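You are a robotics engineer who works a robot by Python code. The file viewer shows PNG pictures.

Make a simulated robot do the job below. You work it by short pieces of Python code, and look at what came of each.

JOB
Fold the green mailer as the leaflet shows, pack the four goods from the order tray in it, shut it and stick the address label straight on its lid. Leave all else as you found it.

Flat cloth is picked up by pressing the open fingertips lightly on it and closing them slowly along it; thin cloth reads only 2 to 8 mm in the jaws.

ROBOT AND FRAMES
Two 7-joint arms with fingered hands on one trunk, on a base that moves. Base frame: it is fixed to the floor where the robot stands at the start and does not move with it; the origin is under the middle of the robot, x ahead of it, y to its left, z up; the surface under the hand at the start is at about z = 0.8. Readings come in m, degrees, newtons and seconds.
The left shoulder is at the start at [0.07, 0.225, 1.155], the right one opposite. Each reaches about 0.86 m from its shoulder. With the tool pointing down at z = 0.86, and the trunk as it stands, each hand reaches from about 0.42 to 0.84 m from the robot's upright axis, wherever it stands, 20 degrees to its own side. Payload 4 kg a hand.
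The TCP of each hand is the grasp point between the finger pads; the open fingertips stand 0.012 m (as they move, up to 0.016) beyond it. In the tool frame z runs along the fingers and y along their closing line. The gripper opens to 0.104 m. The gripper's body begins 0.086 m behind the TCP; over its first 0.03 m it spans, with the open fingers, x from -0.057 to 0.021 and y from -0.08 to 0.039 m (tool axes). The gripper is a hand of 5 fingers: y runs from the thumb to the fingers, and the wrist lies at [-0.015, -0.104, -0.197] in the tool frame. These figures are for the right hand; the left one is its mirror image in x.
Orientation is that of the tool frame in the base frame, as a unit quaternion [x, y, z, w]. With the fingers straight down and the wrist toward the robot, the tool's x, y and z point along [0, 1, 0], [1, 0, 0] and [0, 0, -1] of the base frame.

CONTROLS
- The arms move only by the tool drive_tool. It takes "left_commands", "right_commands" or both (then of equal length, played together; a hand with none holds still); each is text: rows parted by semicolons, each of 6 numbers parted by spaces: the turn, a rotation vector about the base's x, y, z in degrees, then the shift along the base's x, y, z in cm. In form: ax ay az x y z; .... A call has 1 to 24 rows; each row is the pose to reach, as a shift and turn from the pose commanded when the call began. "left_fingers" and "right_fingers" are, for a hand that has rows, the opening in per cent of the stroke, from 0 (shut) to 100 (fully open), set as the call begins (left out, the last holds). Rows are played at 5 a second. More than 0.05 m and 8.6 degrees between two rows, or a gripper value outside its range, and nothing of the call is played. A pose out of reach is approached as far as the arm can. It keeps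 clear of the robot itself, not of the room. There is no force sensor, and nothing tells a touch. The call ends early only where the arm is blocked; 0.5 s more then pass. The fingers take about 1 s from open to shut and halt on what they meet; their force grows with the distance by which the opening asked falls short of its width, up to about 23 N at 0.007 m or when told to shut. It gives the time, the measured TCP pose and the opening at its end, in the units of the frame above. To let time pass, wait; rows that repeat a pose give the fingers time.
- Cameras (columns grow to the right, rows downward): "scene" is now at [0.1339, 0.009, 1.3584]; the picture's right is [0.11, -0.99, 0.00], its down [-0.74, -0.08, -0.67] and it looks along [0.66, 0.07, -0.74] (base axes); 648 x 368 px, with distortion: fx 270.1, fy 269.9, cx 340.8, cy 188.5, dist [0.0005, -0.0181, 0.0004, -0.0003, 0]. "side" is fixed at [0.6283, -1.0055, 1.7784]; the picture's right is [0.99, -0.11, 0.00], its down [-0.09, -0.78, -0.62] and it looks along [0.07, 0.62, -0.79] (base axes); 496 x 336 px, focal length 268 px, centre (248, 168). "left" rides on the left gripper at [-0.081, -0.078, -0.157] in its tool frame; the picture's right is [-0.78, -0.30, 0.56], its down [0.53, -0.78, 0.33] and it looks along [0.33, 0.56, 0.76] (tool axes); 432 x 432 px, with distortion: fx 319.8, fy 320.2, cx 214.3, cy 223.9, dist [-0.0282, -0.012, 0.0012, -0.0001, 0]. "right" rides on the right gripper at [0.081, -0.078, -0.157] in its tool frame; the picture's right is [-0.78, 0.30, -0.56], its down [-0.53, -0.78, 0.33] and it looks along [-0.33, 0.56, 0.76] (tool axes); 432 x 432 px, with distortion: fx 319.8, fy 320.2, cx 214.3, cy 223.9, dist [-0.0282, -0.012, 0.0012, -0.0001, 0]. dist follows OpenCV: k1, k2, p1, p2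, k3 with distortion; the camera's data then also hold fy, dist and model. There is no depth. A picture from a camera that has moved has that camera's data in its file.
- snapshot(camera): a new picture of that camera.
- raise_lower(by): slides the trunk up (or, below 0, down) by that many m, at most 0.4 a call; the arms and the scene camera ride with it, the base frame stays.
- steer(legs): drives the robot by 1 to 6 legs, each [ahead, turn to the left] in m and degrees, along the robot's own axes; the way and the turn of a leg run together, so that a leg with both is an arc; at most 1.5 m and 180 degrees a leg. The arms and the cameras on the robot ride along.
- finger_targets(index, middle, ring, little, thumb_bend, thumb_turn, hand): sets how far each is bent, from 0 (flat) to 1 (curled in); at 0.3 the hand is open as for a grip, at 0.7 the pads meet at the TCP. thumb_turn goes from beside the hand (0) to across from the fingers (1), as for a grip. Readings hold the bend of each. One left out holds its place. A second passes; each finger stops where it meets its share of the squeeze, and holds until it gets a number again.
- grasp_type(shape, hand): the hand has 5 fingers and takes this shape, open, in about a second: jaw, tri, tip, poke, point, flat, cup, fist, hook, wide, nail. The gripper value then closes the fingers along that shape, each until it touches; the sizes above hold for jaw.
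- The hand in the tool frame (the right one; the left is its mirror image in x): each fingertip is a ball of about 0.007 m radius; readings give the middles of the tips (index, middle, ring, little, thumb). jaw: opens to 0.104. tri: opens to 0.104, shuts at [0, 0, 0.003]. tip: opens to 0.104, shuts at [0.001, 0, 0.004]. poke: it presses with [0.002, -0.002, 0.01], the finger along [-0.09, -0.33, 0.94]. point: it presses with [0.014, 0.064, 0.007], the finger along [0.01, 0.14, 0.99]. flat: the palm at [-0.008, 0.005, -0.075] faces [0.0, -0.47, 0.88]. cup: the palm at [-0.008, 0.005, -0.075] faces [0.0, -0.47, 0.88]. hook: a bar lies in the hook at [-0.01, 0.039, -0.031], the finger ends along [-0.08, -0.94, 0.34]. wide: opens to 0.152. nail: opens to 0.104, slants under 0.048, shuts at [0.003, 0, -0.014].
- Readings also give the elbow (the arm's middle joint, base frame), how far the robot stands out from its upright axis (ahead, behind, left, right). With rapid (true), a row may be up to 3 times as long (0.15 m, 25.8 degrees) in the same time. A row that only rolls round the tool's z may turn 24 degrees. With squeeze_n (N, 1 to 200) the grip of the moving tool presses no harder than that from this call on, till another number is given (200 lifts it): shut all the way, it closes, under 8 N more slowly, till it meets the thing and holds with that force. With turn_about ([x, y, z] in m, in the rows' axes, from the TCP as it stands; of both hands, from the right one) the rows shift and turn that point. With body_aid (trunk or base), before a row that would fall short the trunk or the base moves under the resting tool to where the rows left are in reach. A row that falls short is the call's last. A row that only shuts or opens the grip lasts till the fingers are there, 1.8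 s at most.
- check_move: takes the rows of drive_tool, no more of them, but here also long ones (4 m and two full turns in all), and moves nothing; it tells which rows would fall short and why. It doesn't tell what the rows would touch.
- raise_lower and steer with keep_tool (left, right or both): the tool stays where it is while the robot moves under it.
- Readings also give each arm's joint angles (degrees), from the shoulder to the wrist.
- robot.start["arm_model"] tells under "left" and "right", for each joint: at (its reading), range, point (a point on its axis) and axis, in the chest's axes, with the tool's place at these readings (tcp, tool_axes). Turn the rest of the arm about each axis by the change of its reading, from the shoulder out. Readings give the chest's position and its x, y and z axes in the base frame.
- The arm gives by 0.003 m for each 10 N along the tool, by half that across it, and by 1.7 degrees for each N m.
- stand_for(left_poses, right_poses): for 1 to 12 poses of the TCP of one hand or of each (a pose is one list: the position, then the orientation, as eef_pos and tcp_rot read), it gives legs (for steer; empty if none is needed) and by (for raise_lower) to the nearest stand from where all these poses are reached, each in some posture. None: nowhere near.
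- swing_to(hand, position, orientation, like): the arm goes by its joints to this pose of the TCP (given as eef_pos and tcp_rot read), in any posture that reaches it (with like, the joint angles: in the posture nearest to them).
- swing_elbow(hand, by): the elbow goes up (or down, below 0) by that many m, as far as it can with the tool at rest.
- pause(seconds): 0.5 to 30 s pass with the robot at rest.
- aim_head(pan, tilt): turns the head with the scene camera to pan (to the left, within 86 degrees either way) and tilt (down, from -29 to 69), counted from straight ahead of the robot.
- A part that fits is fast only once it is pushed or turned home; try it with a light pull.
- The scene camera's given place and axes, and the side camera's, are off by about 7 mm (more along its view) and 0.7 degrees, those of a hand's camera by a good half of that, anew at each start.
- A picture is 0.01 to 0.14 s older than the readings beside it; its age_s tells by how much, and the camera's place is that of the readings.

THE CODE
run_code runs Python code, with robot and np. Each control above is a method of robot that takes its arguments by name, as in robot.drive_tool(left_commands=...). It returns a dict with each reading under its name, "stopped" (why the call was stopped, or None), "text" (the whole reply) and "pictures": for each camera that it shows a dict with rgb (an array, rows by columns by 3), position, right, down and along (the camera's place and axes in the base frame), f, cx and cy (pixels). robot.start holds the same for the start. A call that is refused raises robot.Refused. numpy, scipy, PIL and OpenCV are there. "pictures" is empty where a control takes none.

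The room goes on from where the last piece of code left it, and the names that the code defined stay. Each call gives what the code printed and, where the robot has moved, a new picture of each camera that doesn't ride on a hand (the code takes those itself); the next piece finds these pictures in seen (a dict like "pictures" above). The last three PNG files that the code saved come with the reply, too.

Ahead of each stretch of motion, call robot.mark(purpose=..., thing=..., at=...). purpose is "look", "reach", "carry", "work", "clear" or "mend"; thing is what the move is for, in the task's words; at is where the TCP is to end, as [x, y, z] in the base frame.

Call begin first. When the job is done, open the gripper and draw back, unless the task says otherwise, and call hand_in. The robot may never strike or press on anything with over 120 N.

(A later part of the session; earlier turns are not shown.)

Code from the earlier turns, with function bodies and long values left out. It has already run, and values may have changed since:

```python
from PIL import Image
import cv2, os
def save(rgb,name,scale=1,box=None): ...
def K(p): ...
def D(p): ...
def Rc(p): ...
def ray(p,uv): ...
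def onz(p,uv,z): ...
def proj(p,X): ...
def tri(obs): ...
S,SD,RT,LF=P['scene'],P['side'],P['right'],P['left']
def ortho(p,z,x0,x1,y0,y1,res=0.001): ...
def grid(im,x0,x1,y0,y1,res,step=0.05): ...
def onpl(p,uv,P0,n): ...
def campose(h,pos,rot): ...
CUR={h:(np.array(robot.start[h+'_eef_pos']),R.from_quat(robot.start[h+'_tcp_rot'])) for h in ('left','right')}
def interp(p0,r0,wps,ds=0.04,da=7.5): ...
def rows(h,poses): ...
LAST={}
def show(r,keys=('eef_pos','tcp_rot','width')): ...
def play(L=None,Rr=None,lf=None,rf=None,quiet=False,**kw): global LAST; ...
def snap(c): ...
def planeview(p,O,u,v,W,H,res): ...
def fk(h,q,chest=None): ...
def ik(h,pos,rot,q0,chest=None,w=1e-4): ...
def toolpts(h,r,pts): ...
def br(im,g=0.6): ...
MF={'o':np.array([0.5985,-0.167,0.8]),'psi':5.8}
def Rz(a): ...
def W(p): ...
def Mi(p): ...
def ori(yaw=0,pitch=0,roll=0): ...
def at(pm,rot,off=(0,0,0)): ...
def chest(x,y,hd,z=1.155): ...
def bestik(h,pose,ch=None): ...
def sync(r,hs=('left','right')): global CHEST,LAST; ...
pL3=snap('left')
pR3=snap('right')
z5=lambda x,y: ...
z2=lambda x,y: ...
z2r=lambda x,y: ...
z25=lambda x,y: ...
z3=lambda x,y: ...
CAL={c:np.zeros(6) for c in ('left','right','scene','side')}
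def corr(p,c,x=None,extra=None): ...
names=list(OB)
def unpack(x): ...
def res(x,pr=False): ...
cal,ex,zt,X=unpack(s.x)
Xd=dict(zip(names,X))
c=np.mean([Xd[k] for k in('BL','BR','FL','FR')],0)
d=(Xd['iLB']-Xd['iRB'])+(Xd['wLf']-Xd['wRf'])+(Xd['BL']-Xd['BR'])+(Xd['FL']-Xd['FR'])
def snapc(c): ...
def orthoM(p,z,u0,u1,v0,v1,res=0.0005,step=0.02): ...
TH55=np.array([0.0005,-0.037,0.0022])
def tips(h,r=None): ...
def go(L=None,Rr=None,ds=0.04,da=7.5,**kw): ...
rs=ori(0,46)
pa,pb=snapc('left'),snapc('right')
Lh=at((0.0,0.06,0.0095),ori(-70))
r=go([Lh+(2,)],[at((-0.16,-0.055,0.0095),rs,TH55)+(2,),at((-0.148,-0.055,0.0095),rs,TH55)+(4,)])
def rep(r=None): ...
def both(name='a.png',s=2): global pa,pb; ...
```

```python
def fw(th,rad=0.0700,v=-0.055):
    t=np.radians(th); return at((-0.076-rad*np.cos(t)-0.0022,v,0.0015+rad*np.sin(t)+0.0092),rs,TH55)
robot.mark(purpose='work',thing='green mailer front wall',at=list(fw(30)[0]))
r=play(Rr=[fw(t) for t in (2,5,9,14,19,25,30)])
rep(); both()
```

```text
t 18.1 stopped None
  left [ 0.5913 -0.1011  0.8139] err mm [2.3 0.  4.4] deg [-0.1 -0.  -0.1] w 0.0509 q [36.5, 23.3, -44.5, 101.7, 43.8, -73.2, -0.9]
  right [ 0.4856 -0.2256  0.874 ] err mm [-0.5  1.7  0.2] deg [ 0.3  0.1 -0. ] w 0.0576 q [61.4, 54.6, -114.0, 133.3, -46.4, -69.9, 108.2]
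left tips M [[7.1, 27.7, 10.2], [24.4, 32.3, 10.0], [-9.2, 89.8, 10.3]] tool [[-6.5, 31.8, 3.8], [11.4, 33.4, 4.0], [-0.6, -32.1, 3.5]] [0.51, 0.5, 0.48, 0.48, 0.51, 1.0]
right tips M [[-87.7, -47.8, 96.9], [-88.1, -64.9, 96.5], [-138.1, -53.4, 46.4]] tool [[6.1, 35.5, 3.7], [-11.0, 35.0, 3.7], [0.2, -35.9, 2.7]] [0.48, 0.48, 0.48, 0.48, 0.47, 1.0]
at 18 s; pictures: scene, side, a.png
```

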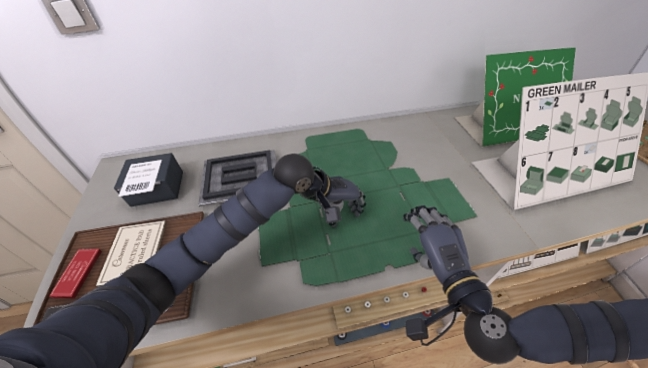

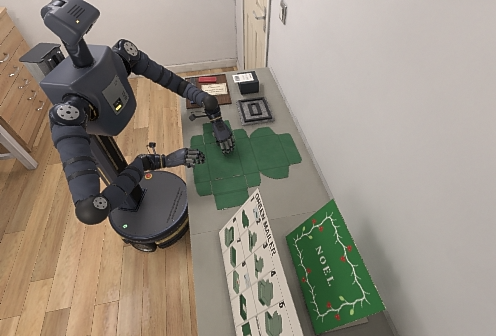

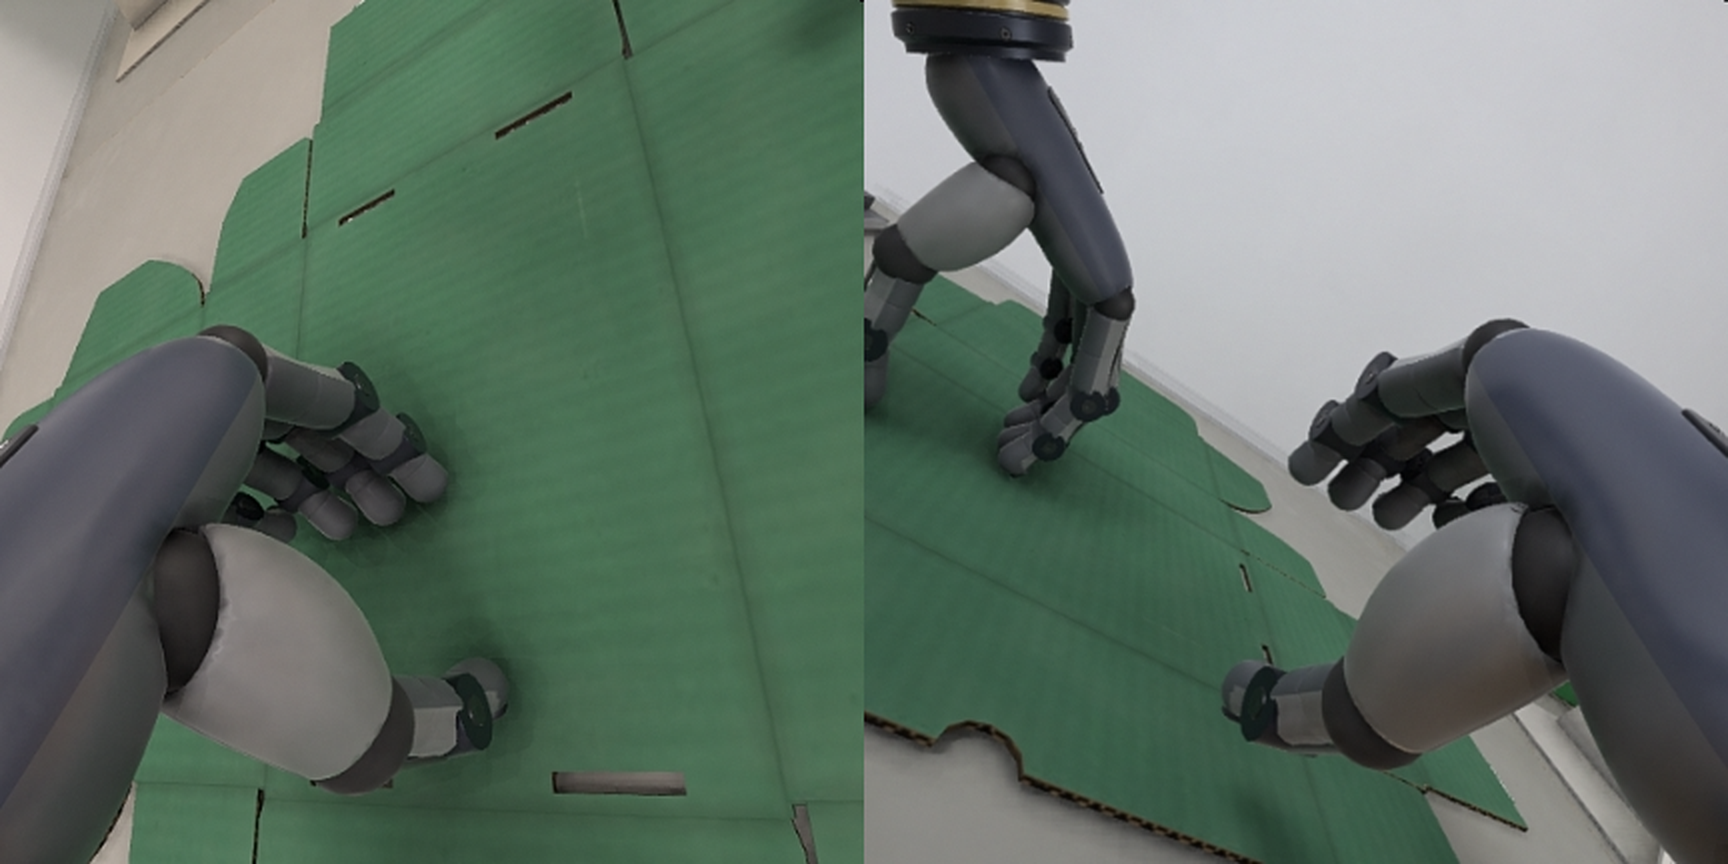

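```python
rs2=ori(5,58)
robot.mark(purpose='mend',thing='green mailer (slide its front wall over the table edge)',at=list(at((-0.066,0.04,0.0105),ori(-70))[0]))
r=go([at((0.0,0.05,0.02),ori(-70))+(2,),at((0.0,0.04,0.018),ori(-70))+(1,),at((0.0,0.04,0.0105),ori(-70))+(2,),at((-0.066,0.04,0.0105),ori(-70))+(7,)],
     [at((-0.245,-0.055,0.04),rs2,TH55)+(7,),at((-0.245,-0.055,-0.012),rs2,TH55)+(5,)],lf=100)
rep(); both()
```

```text
t 21.0 stopped None
  left [ 0.5291 -0.1278  0.8128] err mm [ 3.9 -0.3  2.3] deg [-0.7 -0.6  0.3] w 0.096 q [32.0, 20.8, -48.5, 110.8, 35.1, -76.1, 7.8]
  right [ 0.374  -0.2357  0.8197] err mm [ 0.1  1.1 -0.8] deg [-0.1 -0.1 -0. ] w 0.0576 q [41.1, 60.4, -121.8, 124.6, -89.1, -78.3, 124.3]
left tips M [[-46.7, -18.3, 11.6], [-32.4, -12.5, 10.5], [-82.8, 94.8, 10.1]] tool [[-5.5, 59.4, 2.1], [10.0, 58.9, 3.3], [-0.1, -59.2, 1.8]] [0.31, 0.3, 0.3, 0.3, 0.33, 0.97]
right tips M [[-205.8, -44.8, 47.9], [-204.6, -61.9, 47.5], [-243.7, -54.2, -12.2]] tool [[6.1, 35.5, 3.7], [-11.0, 35.0, 3.7], [0.2, -35.9, 2.7]] [0.48, 0.48, 0.48, 0.48, 0.47, 1.0]
at 21 s; pictures: scene, side, a.png
```

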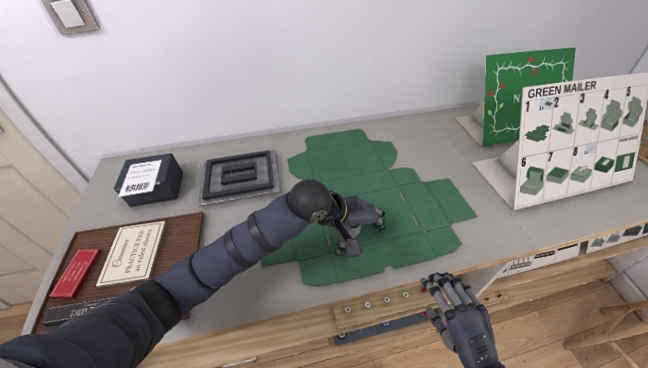

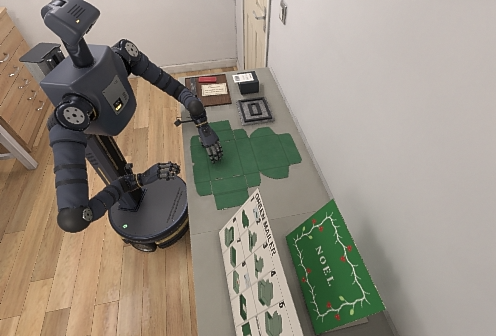

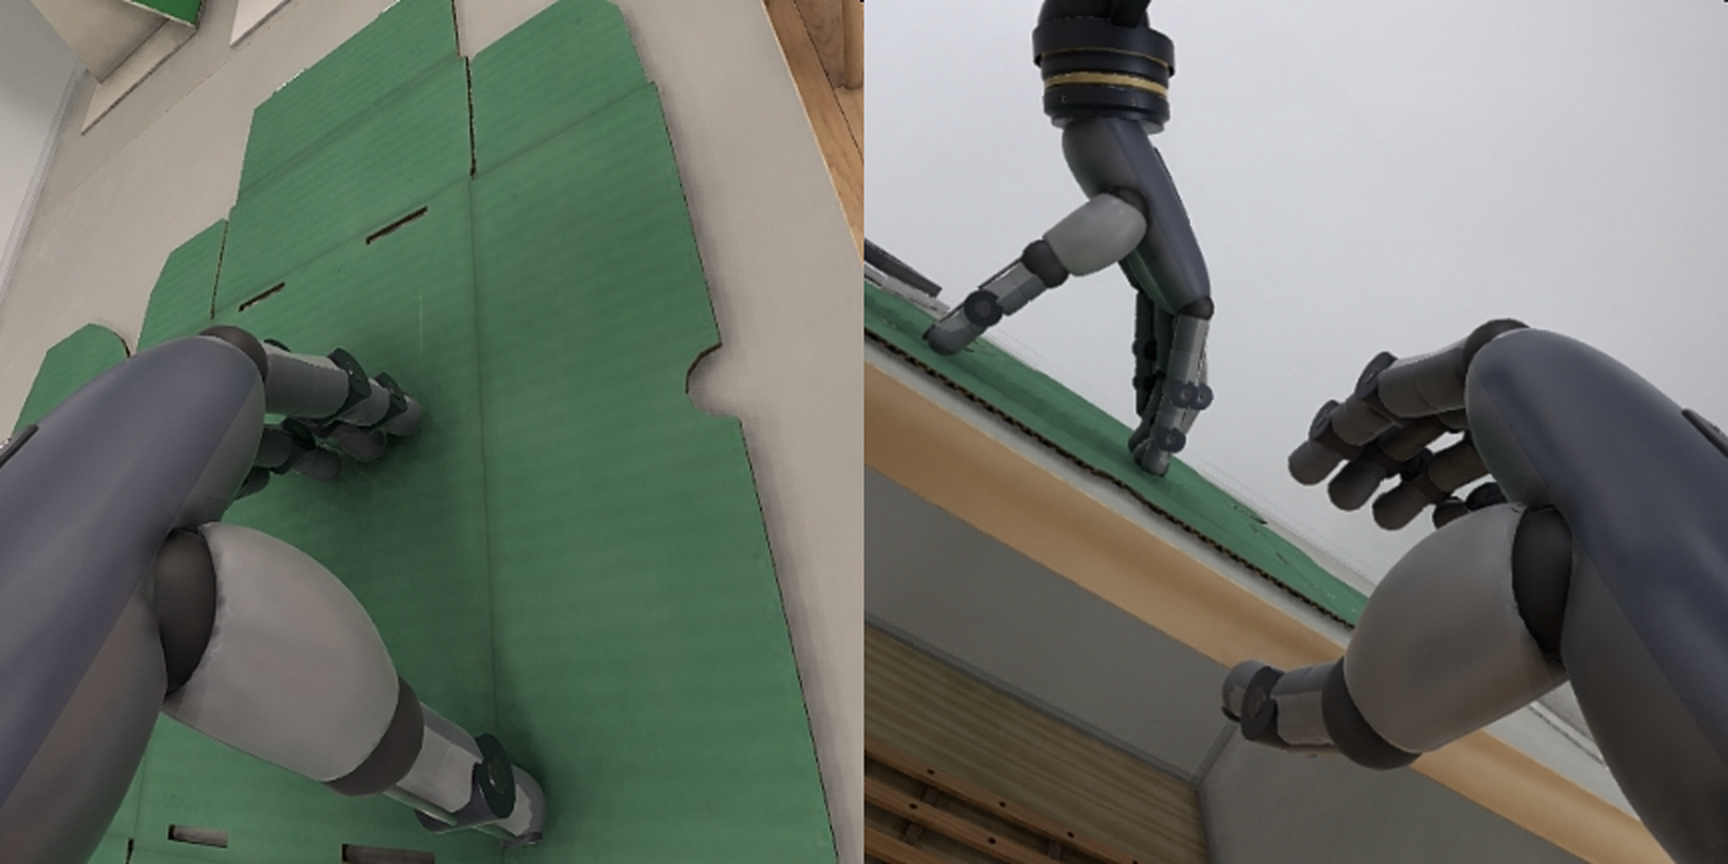

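```python
im1=Image.fromarray(pb['rgb']).crop((10,125,90,205)).resize((800,800),Image.BICUBIC)
im2=Image.fromarray(pb['rgb']).crop((105,175,185,255)).resize((800,800),Image.BICUBIC)
save(np.hstack([br(im1,0.55),br(im2,0.55)]),'a.png')
save(orthoM(pa,0.003,-0.22,0.2,-0.3,0.2),'b.png')
print(proj(pb,toolpts('left',LAST,LAST['left_fingertips'])), Mi(pb['position']))
```

```text
[[147.7012 231.8739]
 [142.2342 228.6135]
 [139.1422 222.1616]
 [142.618  204.656 ]
 [ 43.4196 170.9788]] [-0.4042  0.0162  0.0353]
at 21 s; pictures: a.png, b.png
```

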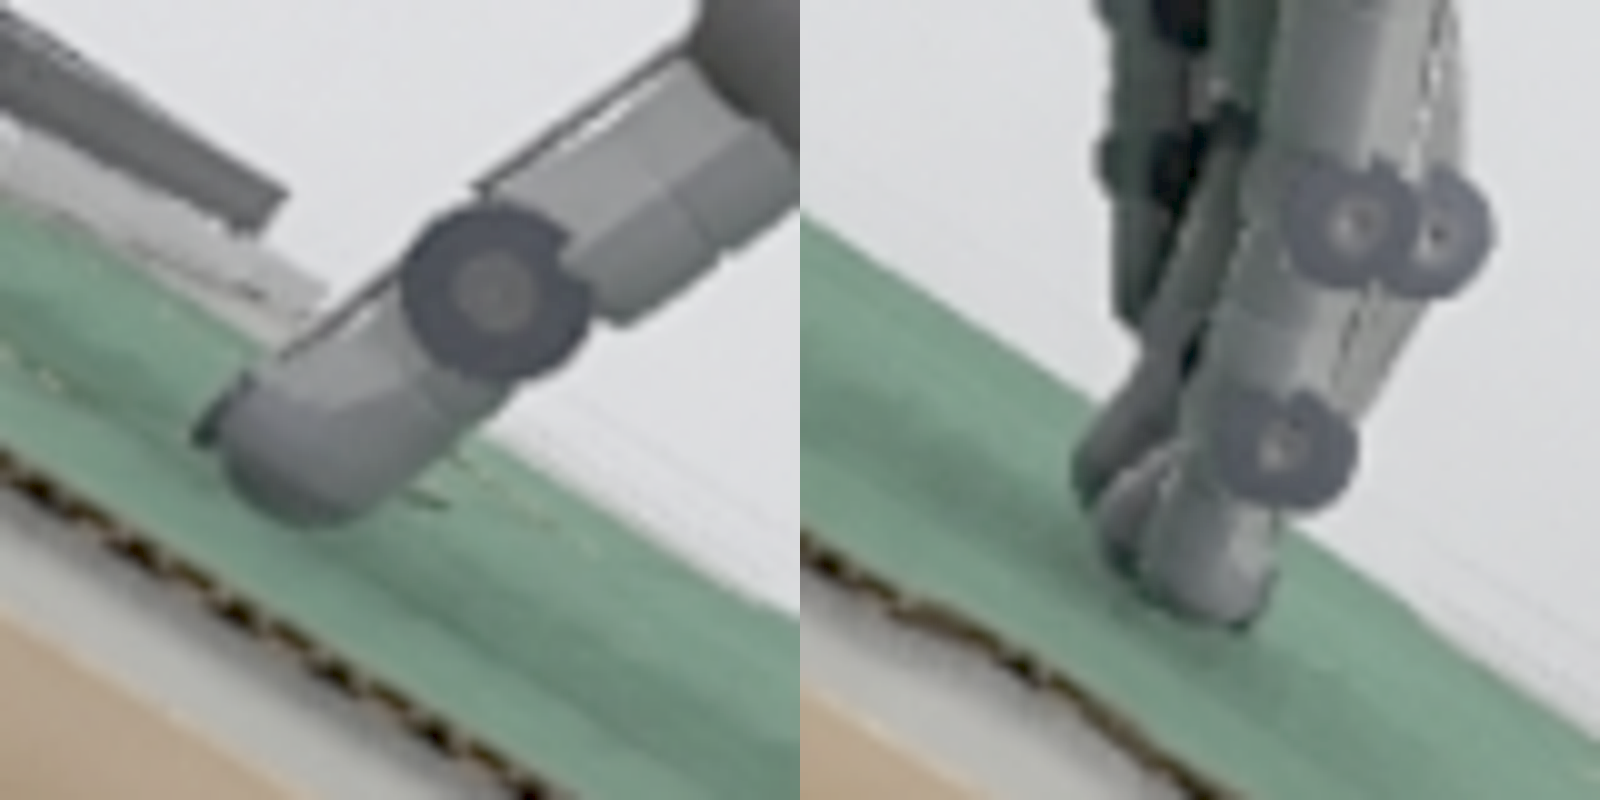

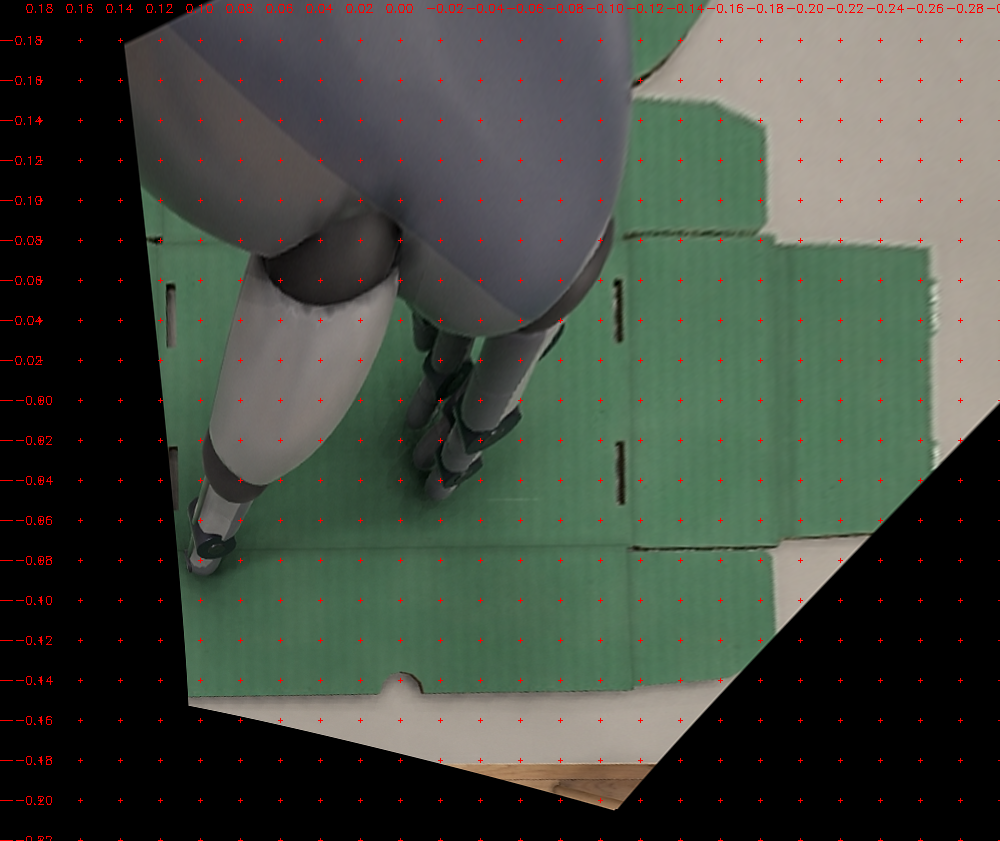

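```python
rl=ori(-80)
robot.mark(purpose='mend',thing='green mailer (slide its front wall over the table edge)',at=list(at((0.03,0.0,0.04),rl,(0.01,0.106,-0.02))[0]))
r=go([at((-0.055,0.05,0.03),ori(-72))+(1,),at((0.03,0.0,0.055),rl,(0.01,0.106,-0.02))])
r=robot.grasp_type(shape='flat',hand='left'); LAST=r
print(r['left_fingertips'],r['left_bend']); print(tips('left'))
both()
```

```text
t 22.3 stopped None
  left [ 0.5886 -0.0602  0.8365] err mm [ 2.1 -1.7  1.5] deg [-0.1 -0.   0.2] w 0.0964 q [37.4, 30.3, -41.5, 104.5, 57.0, -74.5, -12.9]
  right [ 0.3741 -0.236   0.82  ] err mm [ 0.2  0.8 -0.5] deg [-0.  -0.1  0. ] w 0.0576 q [41.2, 60.5, -121.8, 124.7, -89.0, -78.2, 124.1]
[[-0.0123, 0.0929, -0.0205], [0.0109, 0.1015, -0.0132], [0.0319, 0.0921, -0.0171], [0.0529, 0.0722, -0.0305], [-0.0492, 0.052, -0.0461]] [0.03, 0.04, 0.06, 0.06, 0.33, 0.13]
[[ 0.0082  0.007   0.0572]
 [ 0.0325  0.0026  0.0499]
 [ 0.0515  0.0156  0.0538]
 [ 0.0686  0.039   0.0671]
 [-0.0354  0.0407  0.0827]]
at 23 s; pictures: scene, side, a.png
```

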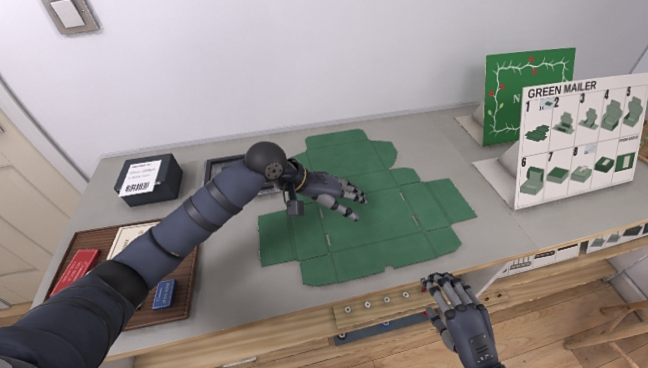

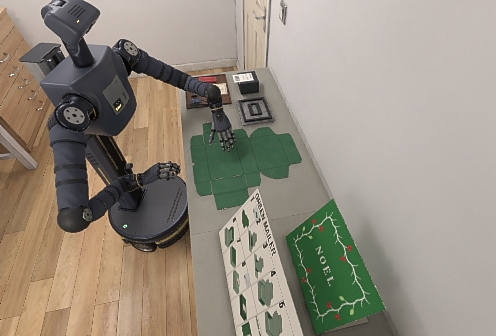

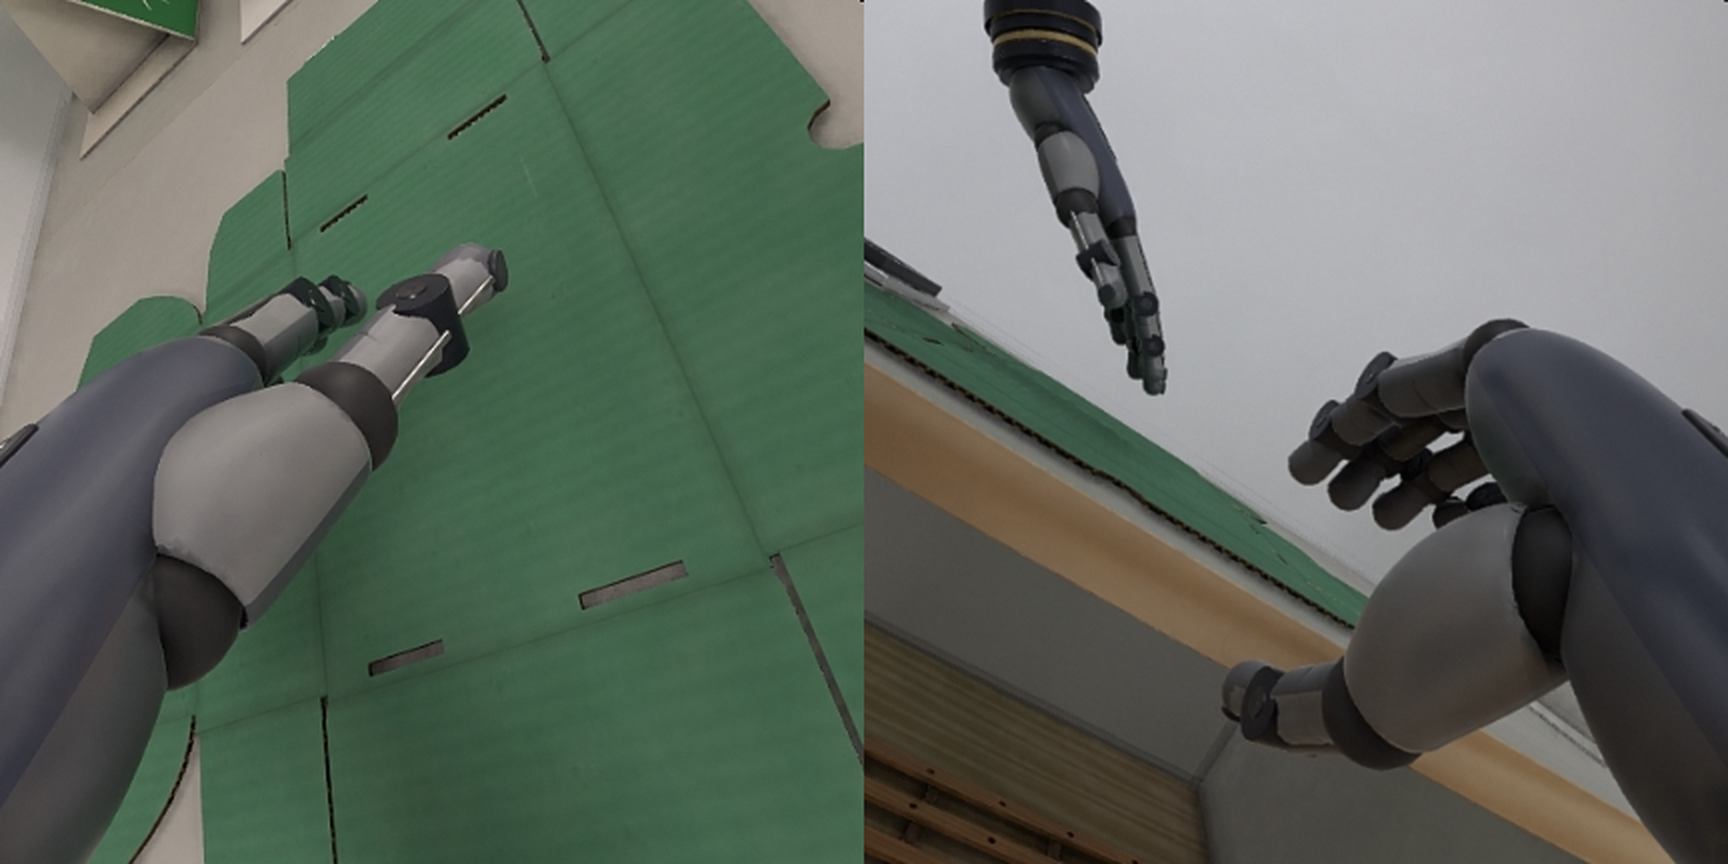

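```python
MIDF=np.array([0.0109,0.1015,-0.0132])
r=go([at((0.037,0.0,0.018),rl,MIDF)+(2,),at((0.037,0.0,0.004),rl,MIDF)+(2,),at((-0.031,0.0,0.004),rl,MIDF)+(7,)])
rep(); both()
save(orthoM(pa,0.003,-0.26,0.2,-0.3,0.2),'b.png')
```

```text
t 26.6 stopped None
  left [ 0.5287 -0.0694  0.7915] err mm [ 2.5 -0.3  0.7] deg [-0.1 -0.   0.2] w 0.0 q [28.5, 30.6, -45.2, 112.0, 48.0, -70.7, -7.5]
  right [ 0.3742 -0.2357  0.8199] err mm [ 0.3  1.1 -0.6] deg [-0.  -0.1  0. ] w 0.0576 q [41.1, 60.4, -121.8, 124.7, -89.0, -78.2, 124.1]
left tips M [[-51.2, 0.8, 16.7], [-26.4, -4.3, 11.2], [-86.3, 35.2, 38.9]] tool [[-11.6, 96.2, -25.0], [11.9, 105.6, -19.5], [-40.1, 56.1, -47.3]] [0.0, 0.0, 0.0, 0.05, 0.7, 0.0]
right tips M [[-205.6, -44.8, 48.1], [-204.4, -61.9, 47.6], [-243.6, -54.2, -12.0]] tool [[6.1, 35.5, 3.7], [-11.0, 35.0, 3.7], [0.2, -35.9, 2.7]] [0.48, 0.48, 0.48, 0.48, 0.47, 1.0]
at 27 s; pictures: scene, side, a.png, b.png
```

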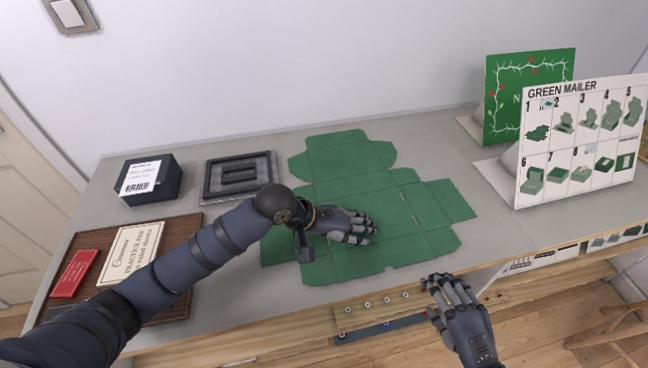

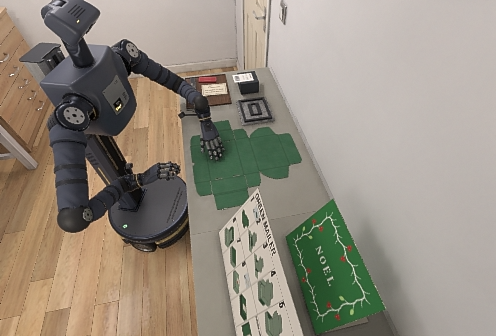

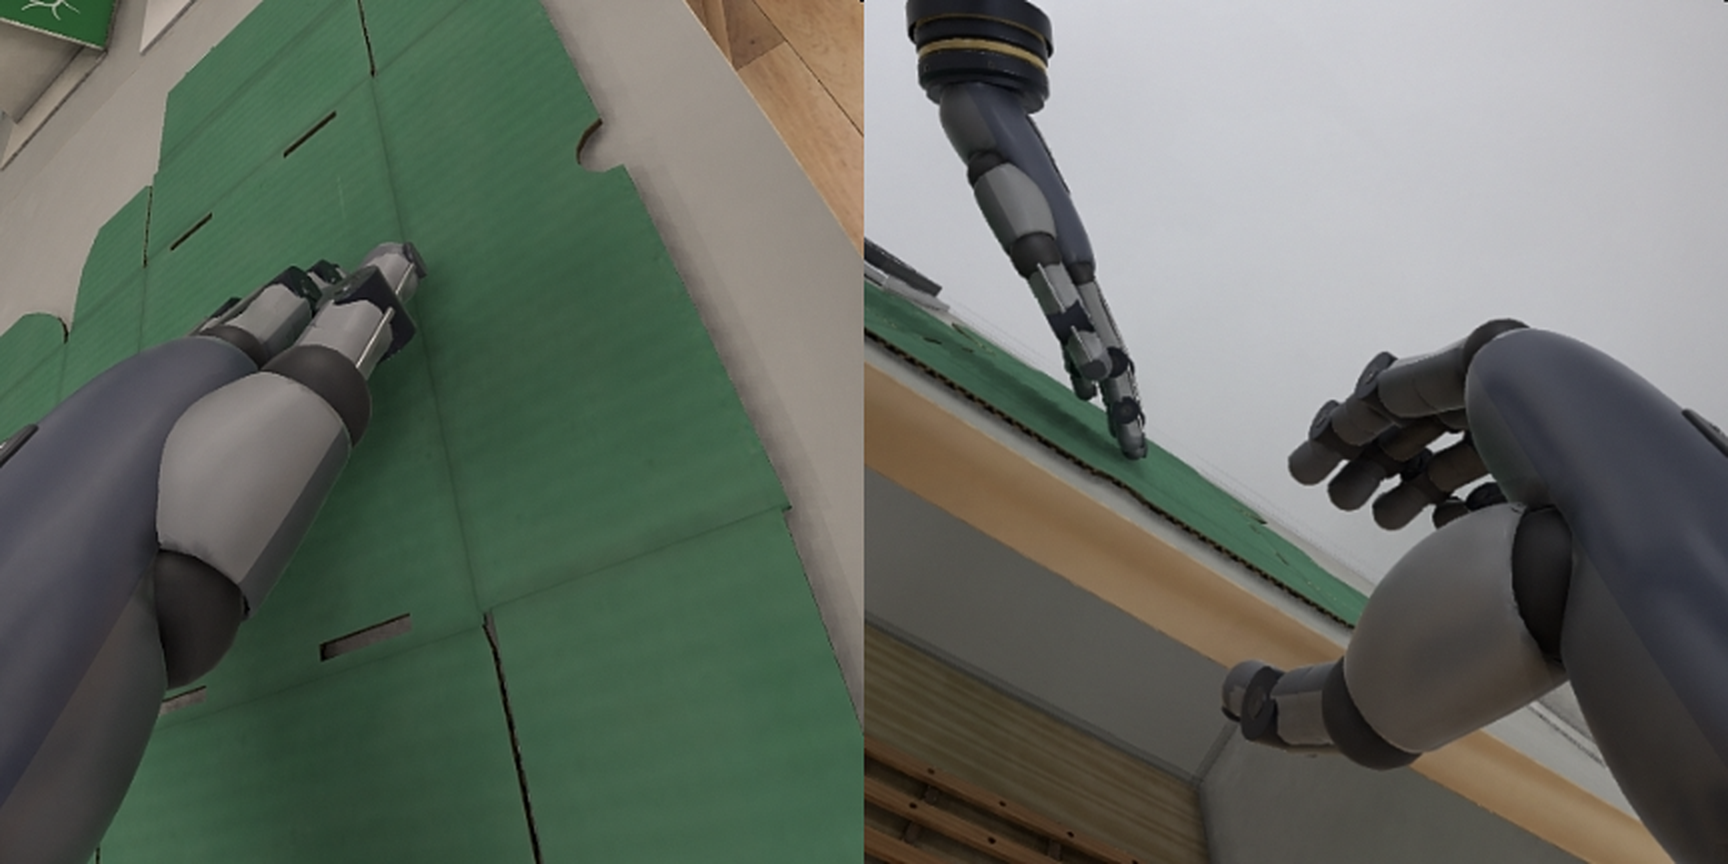

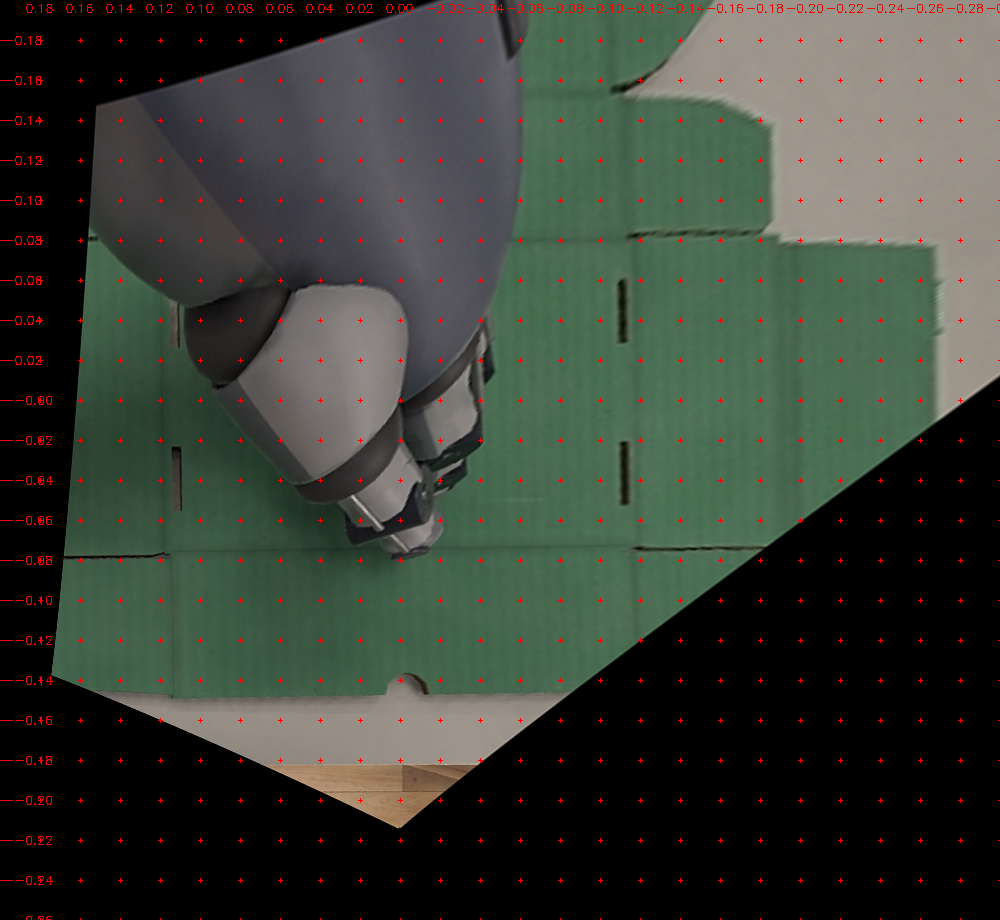

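```python
MIDF=np.array([0.0119,0.1056,-0.0195])
r=go([at((0.033,0.0,0.018),rl,MIDF)+(3,),at((0.035,0.0,0.0045),rl,MIDF)+(2,),at((0.015,0.0,0.0045),rl,MIDF)+(3,),at((-0.035,0.0,0.0045),rl,MIDF)+(4,)])
rep(); both()
save(orthoM(pa,0.003,-0.26,0.2,-0.3,0.2),'b.png')
```

```text
t 29.5 stopped None
  left [ 0.5223 -0.066   0.7863] err mm [ 2.2 -0.2  1.3] deg [-0.7 -0.3  0.4] w 0.0 q [26.5, 31.2, -44.5, 113.3, 47.2, -69.9, -7.7]
  right [ 0.374  -0.2354  0.82  ] err mm [ 0.1  1.4 -0.5] deg [-0.2 -0.1 -0.1] w 0.0576 q [41.2, 60.6, -121.8, 124.9, -89.0, -78.2, 124.0]
left tips M [[-57.1, 5.1, 12.5], [-32.2, -2.6, 8.5], [-92.5, 39.7, 34.2]] tool [[-11.6, 96.2, -25.0], [11.5, 108.2, -20.8], [-40.1, 56.1, -47.3]] [0.0, 0.0, 0.0, 0.02, 0.7, 0.0]
right tips M [[-205.8, -44.5, 48.1], [-204.6, -61.5, 47.8], [-243.8, -53.9, -11.9]] tool [[6.1, 35.5, 3.7], [-11.0, 35.0, 3.7], [0.2, -35.9, 2.7]] [0.48, 0.48, 0.48, 0.48, 0.47, 1.0]
at 29 s; pictures: scene, side, a.png, b.png
```

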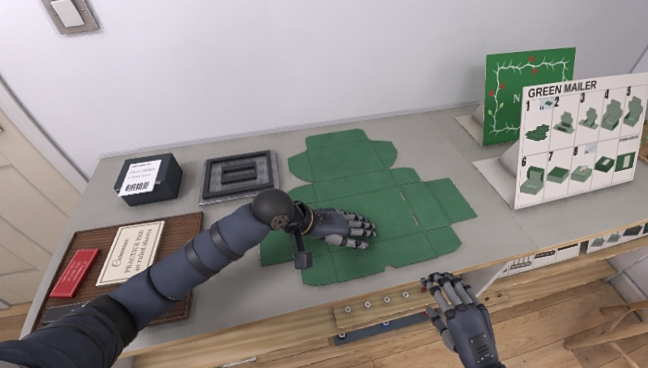

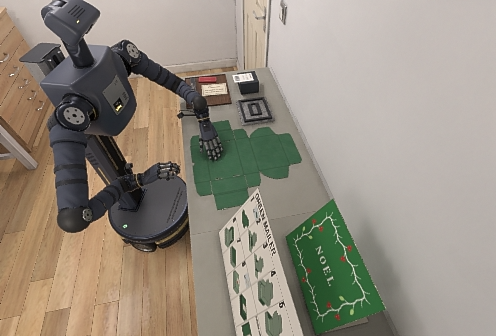

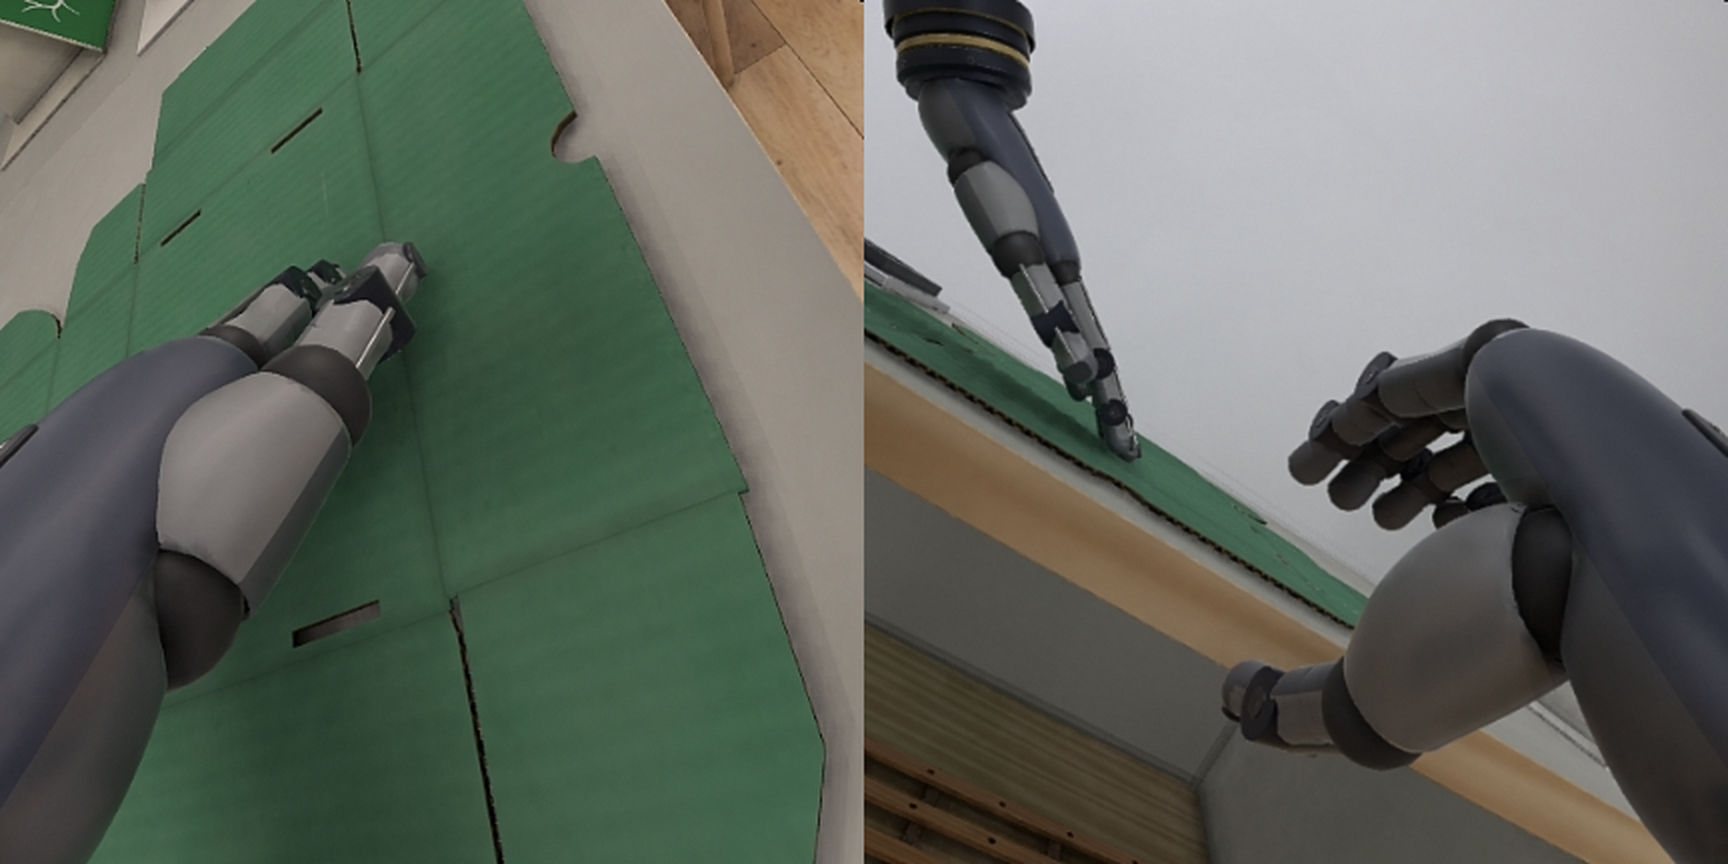

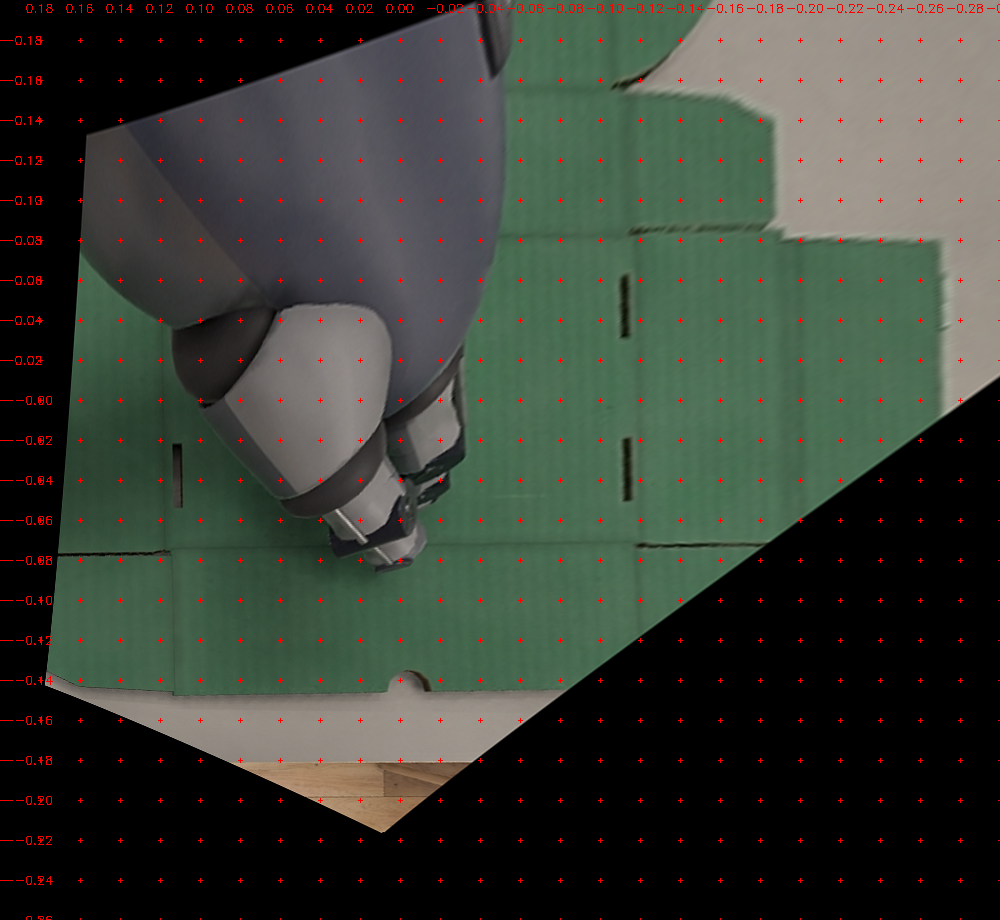

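```python
r=go([at((-0.035,0.0,-0.006),rl,MIDF)+(2,),at((-0.055,0.0,-0.006),rl,MIDF)+(3,)])
rep(); both()
save(orthoM(pa,0.003,-0.26,0.2,-0.3,0.2),'b.png')
```

```text
t 31.0 stopped None
  left [ 0.5047 -0.0714  0.7806] err mm [ 4.5 -3.7  6.1] deg [-2.1 -0.9  0.8] w 0.0961 q [23.7, 31.3, -45.1, 115.9, 44.1, -68.0, -5.9]
  right [ 0.3739 -0.2353  0.82  ] err mm [-0.   1.5 -0.5] deg [-0.2 -0.1 -0.1] w 0.0576 q [41.2, 60.6, -121.8, 124.9, -89.0, -78.2, 124.0]
left tips M [[-74.6, 2.2, 9.3], [-48.0, -5.4, 7.1], [-110.4, 37.0, 29.9]] tool [[-11.6, 96.2, -25.0], [13.1, 108.6, -22.2], [-40.1, 56.1, -47.3]] [0.0, 0.0, 0.0, 0.02, 0.7, 0.0]
right tips M [[-205.9, -44.4, 48.1], [-204.6, -61.4, 47.8], [-243.8, -53.8, -11.9]] tool [[6.1, 35.5, 3.7], [-11.0, 35.0, 3.7], [0.2, -35.9, 2.7]] [0.48, 0.48, 0.48, 0.48, 0.47, 1.0]
at 31 s; pictures: scene, side, a.png, b.png
```

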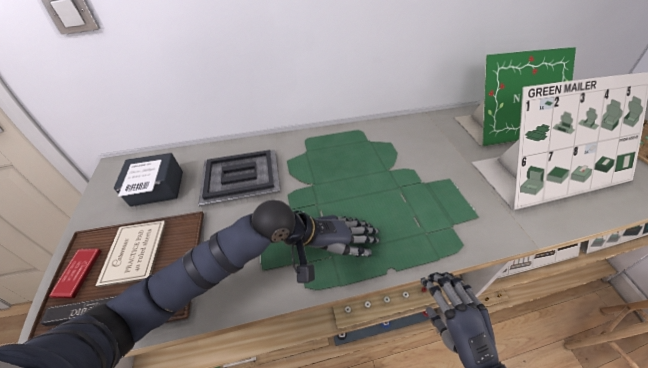

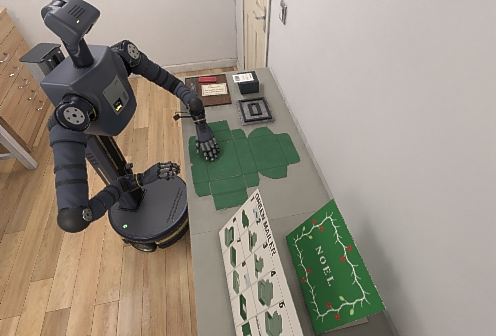

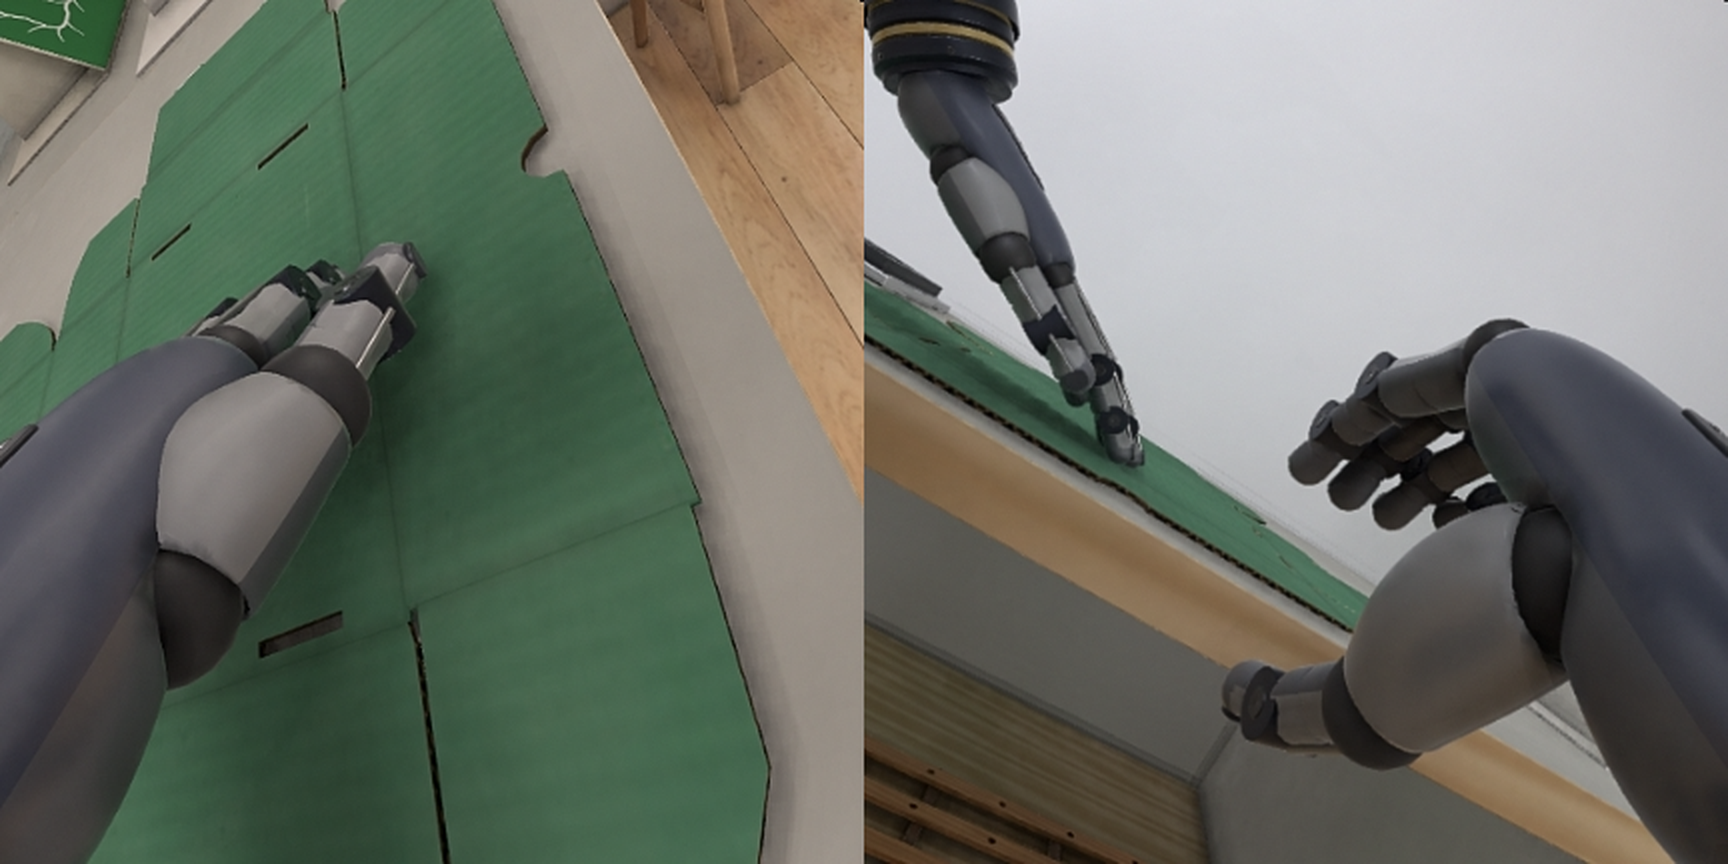

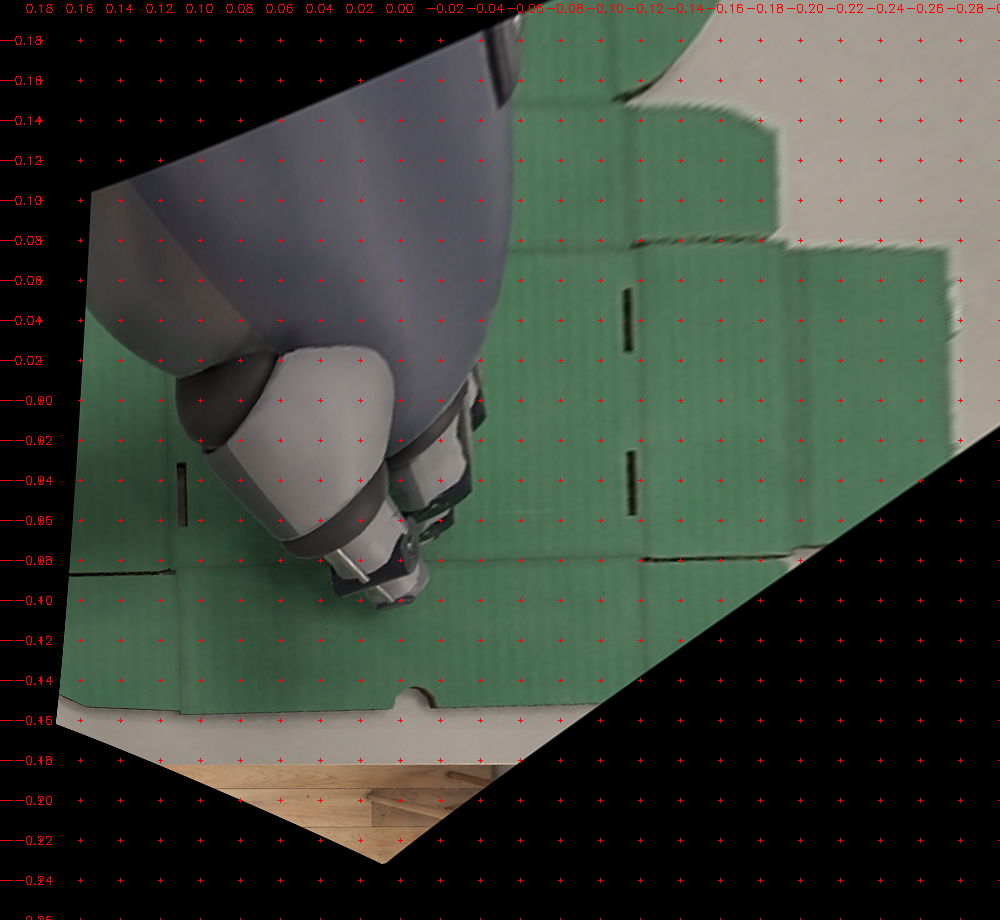

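```python
r=go([at((-0.058,0.0,-0.010),rl,MIDF)+(1,),at((-0.113,0.003,-0.010),rl,MIDF)+(7,)])
rep(); both()
save(orthoM(pa,0.003,-0.26,0.2,-0.3,0.2),'b.png')
```

```text
t 33.1 stopped None
  left [ 0.4453 -0.0732  0.7785] err mm [ 3.1 -2.8  8. ] deg [-3.1 -1.3  1.2] w 0.0961 q [17.2, 32.0, -47.6, 125.0, 35.5, -68.5, 0.5]
  right [ 0.3738 -0.2352  0.8201] err mm [-0.1  1.6 -0.4] deg [-0.1 -0.   0.1] w 0.0576 q [41.2, 60.6, -121.8, 124.9, -89.0, -78.2, 124.0]
left tips M [[-133.5, 6.8, 8.9], [-109.8, -0.9, 5.4], [-169.6, 41.8, 28.7]] tool [[-11.6, 96.2, -25.0], [10.1, 108.1, -20.6], [-40.1, 56.1, -47.3]] [0.01, 0.0, 0.0, 0.02, 0.7, 0.0]
right tips M [[-205.9, -44.3, 48.2], [-204.7, -61.3, 47.8], [-244.0, -53.7, -11.8]] tool [[6.1, 35.5, 3.7], [-11.0, 35.0, 3.7], [0.2, -35.9, 2.7]] [0.48, 0.48, 0.48, 0.48, 0.47, 1.0]
at 33 s; pictures: scene, side, a.png, b.png
```

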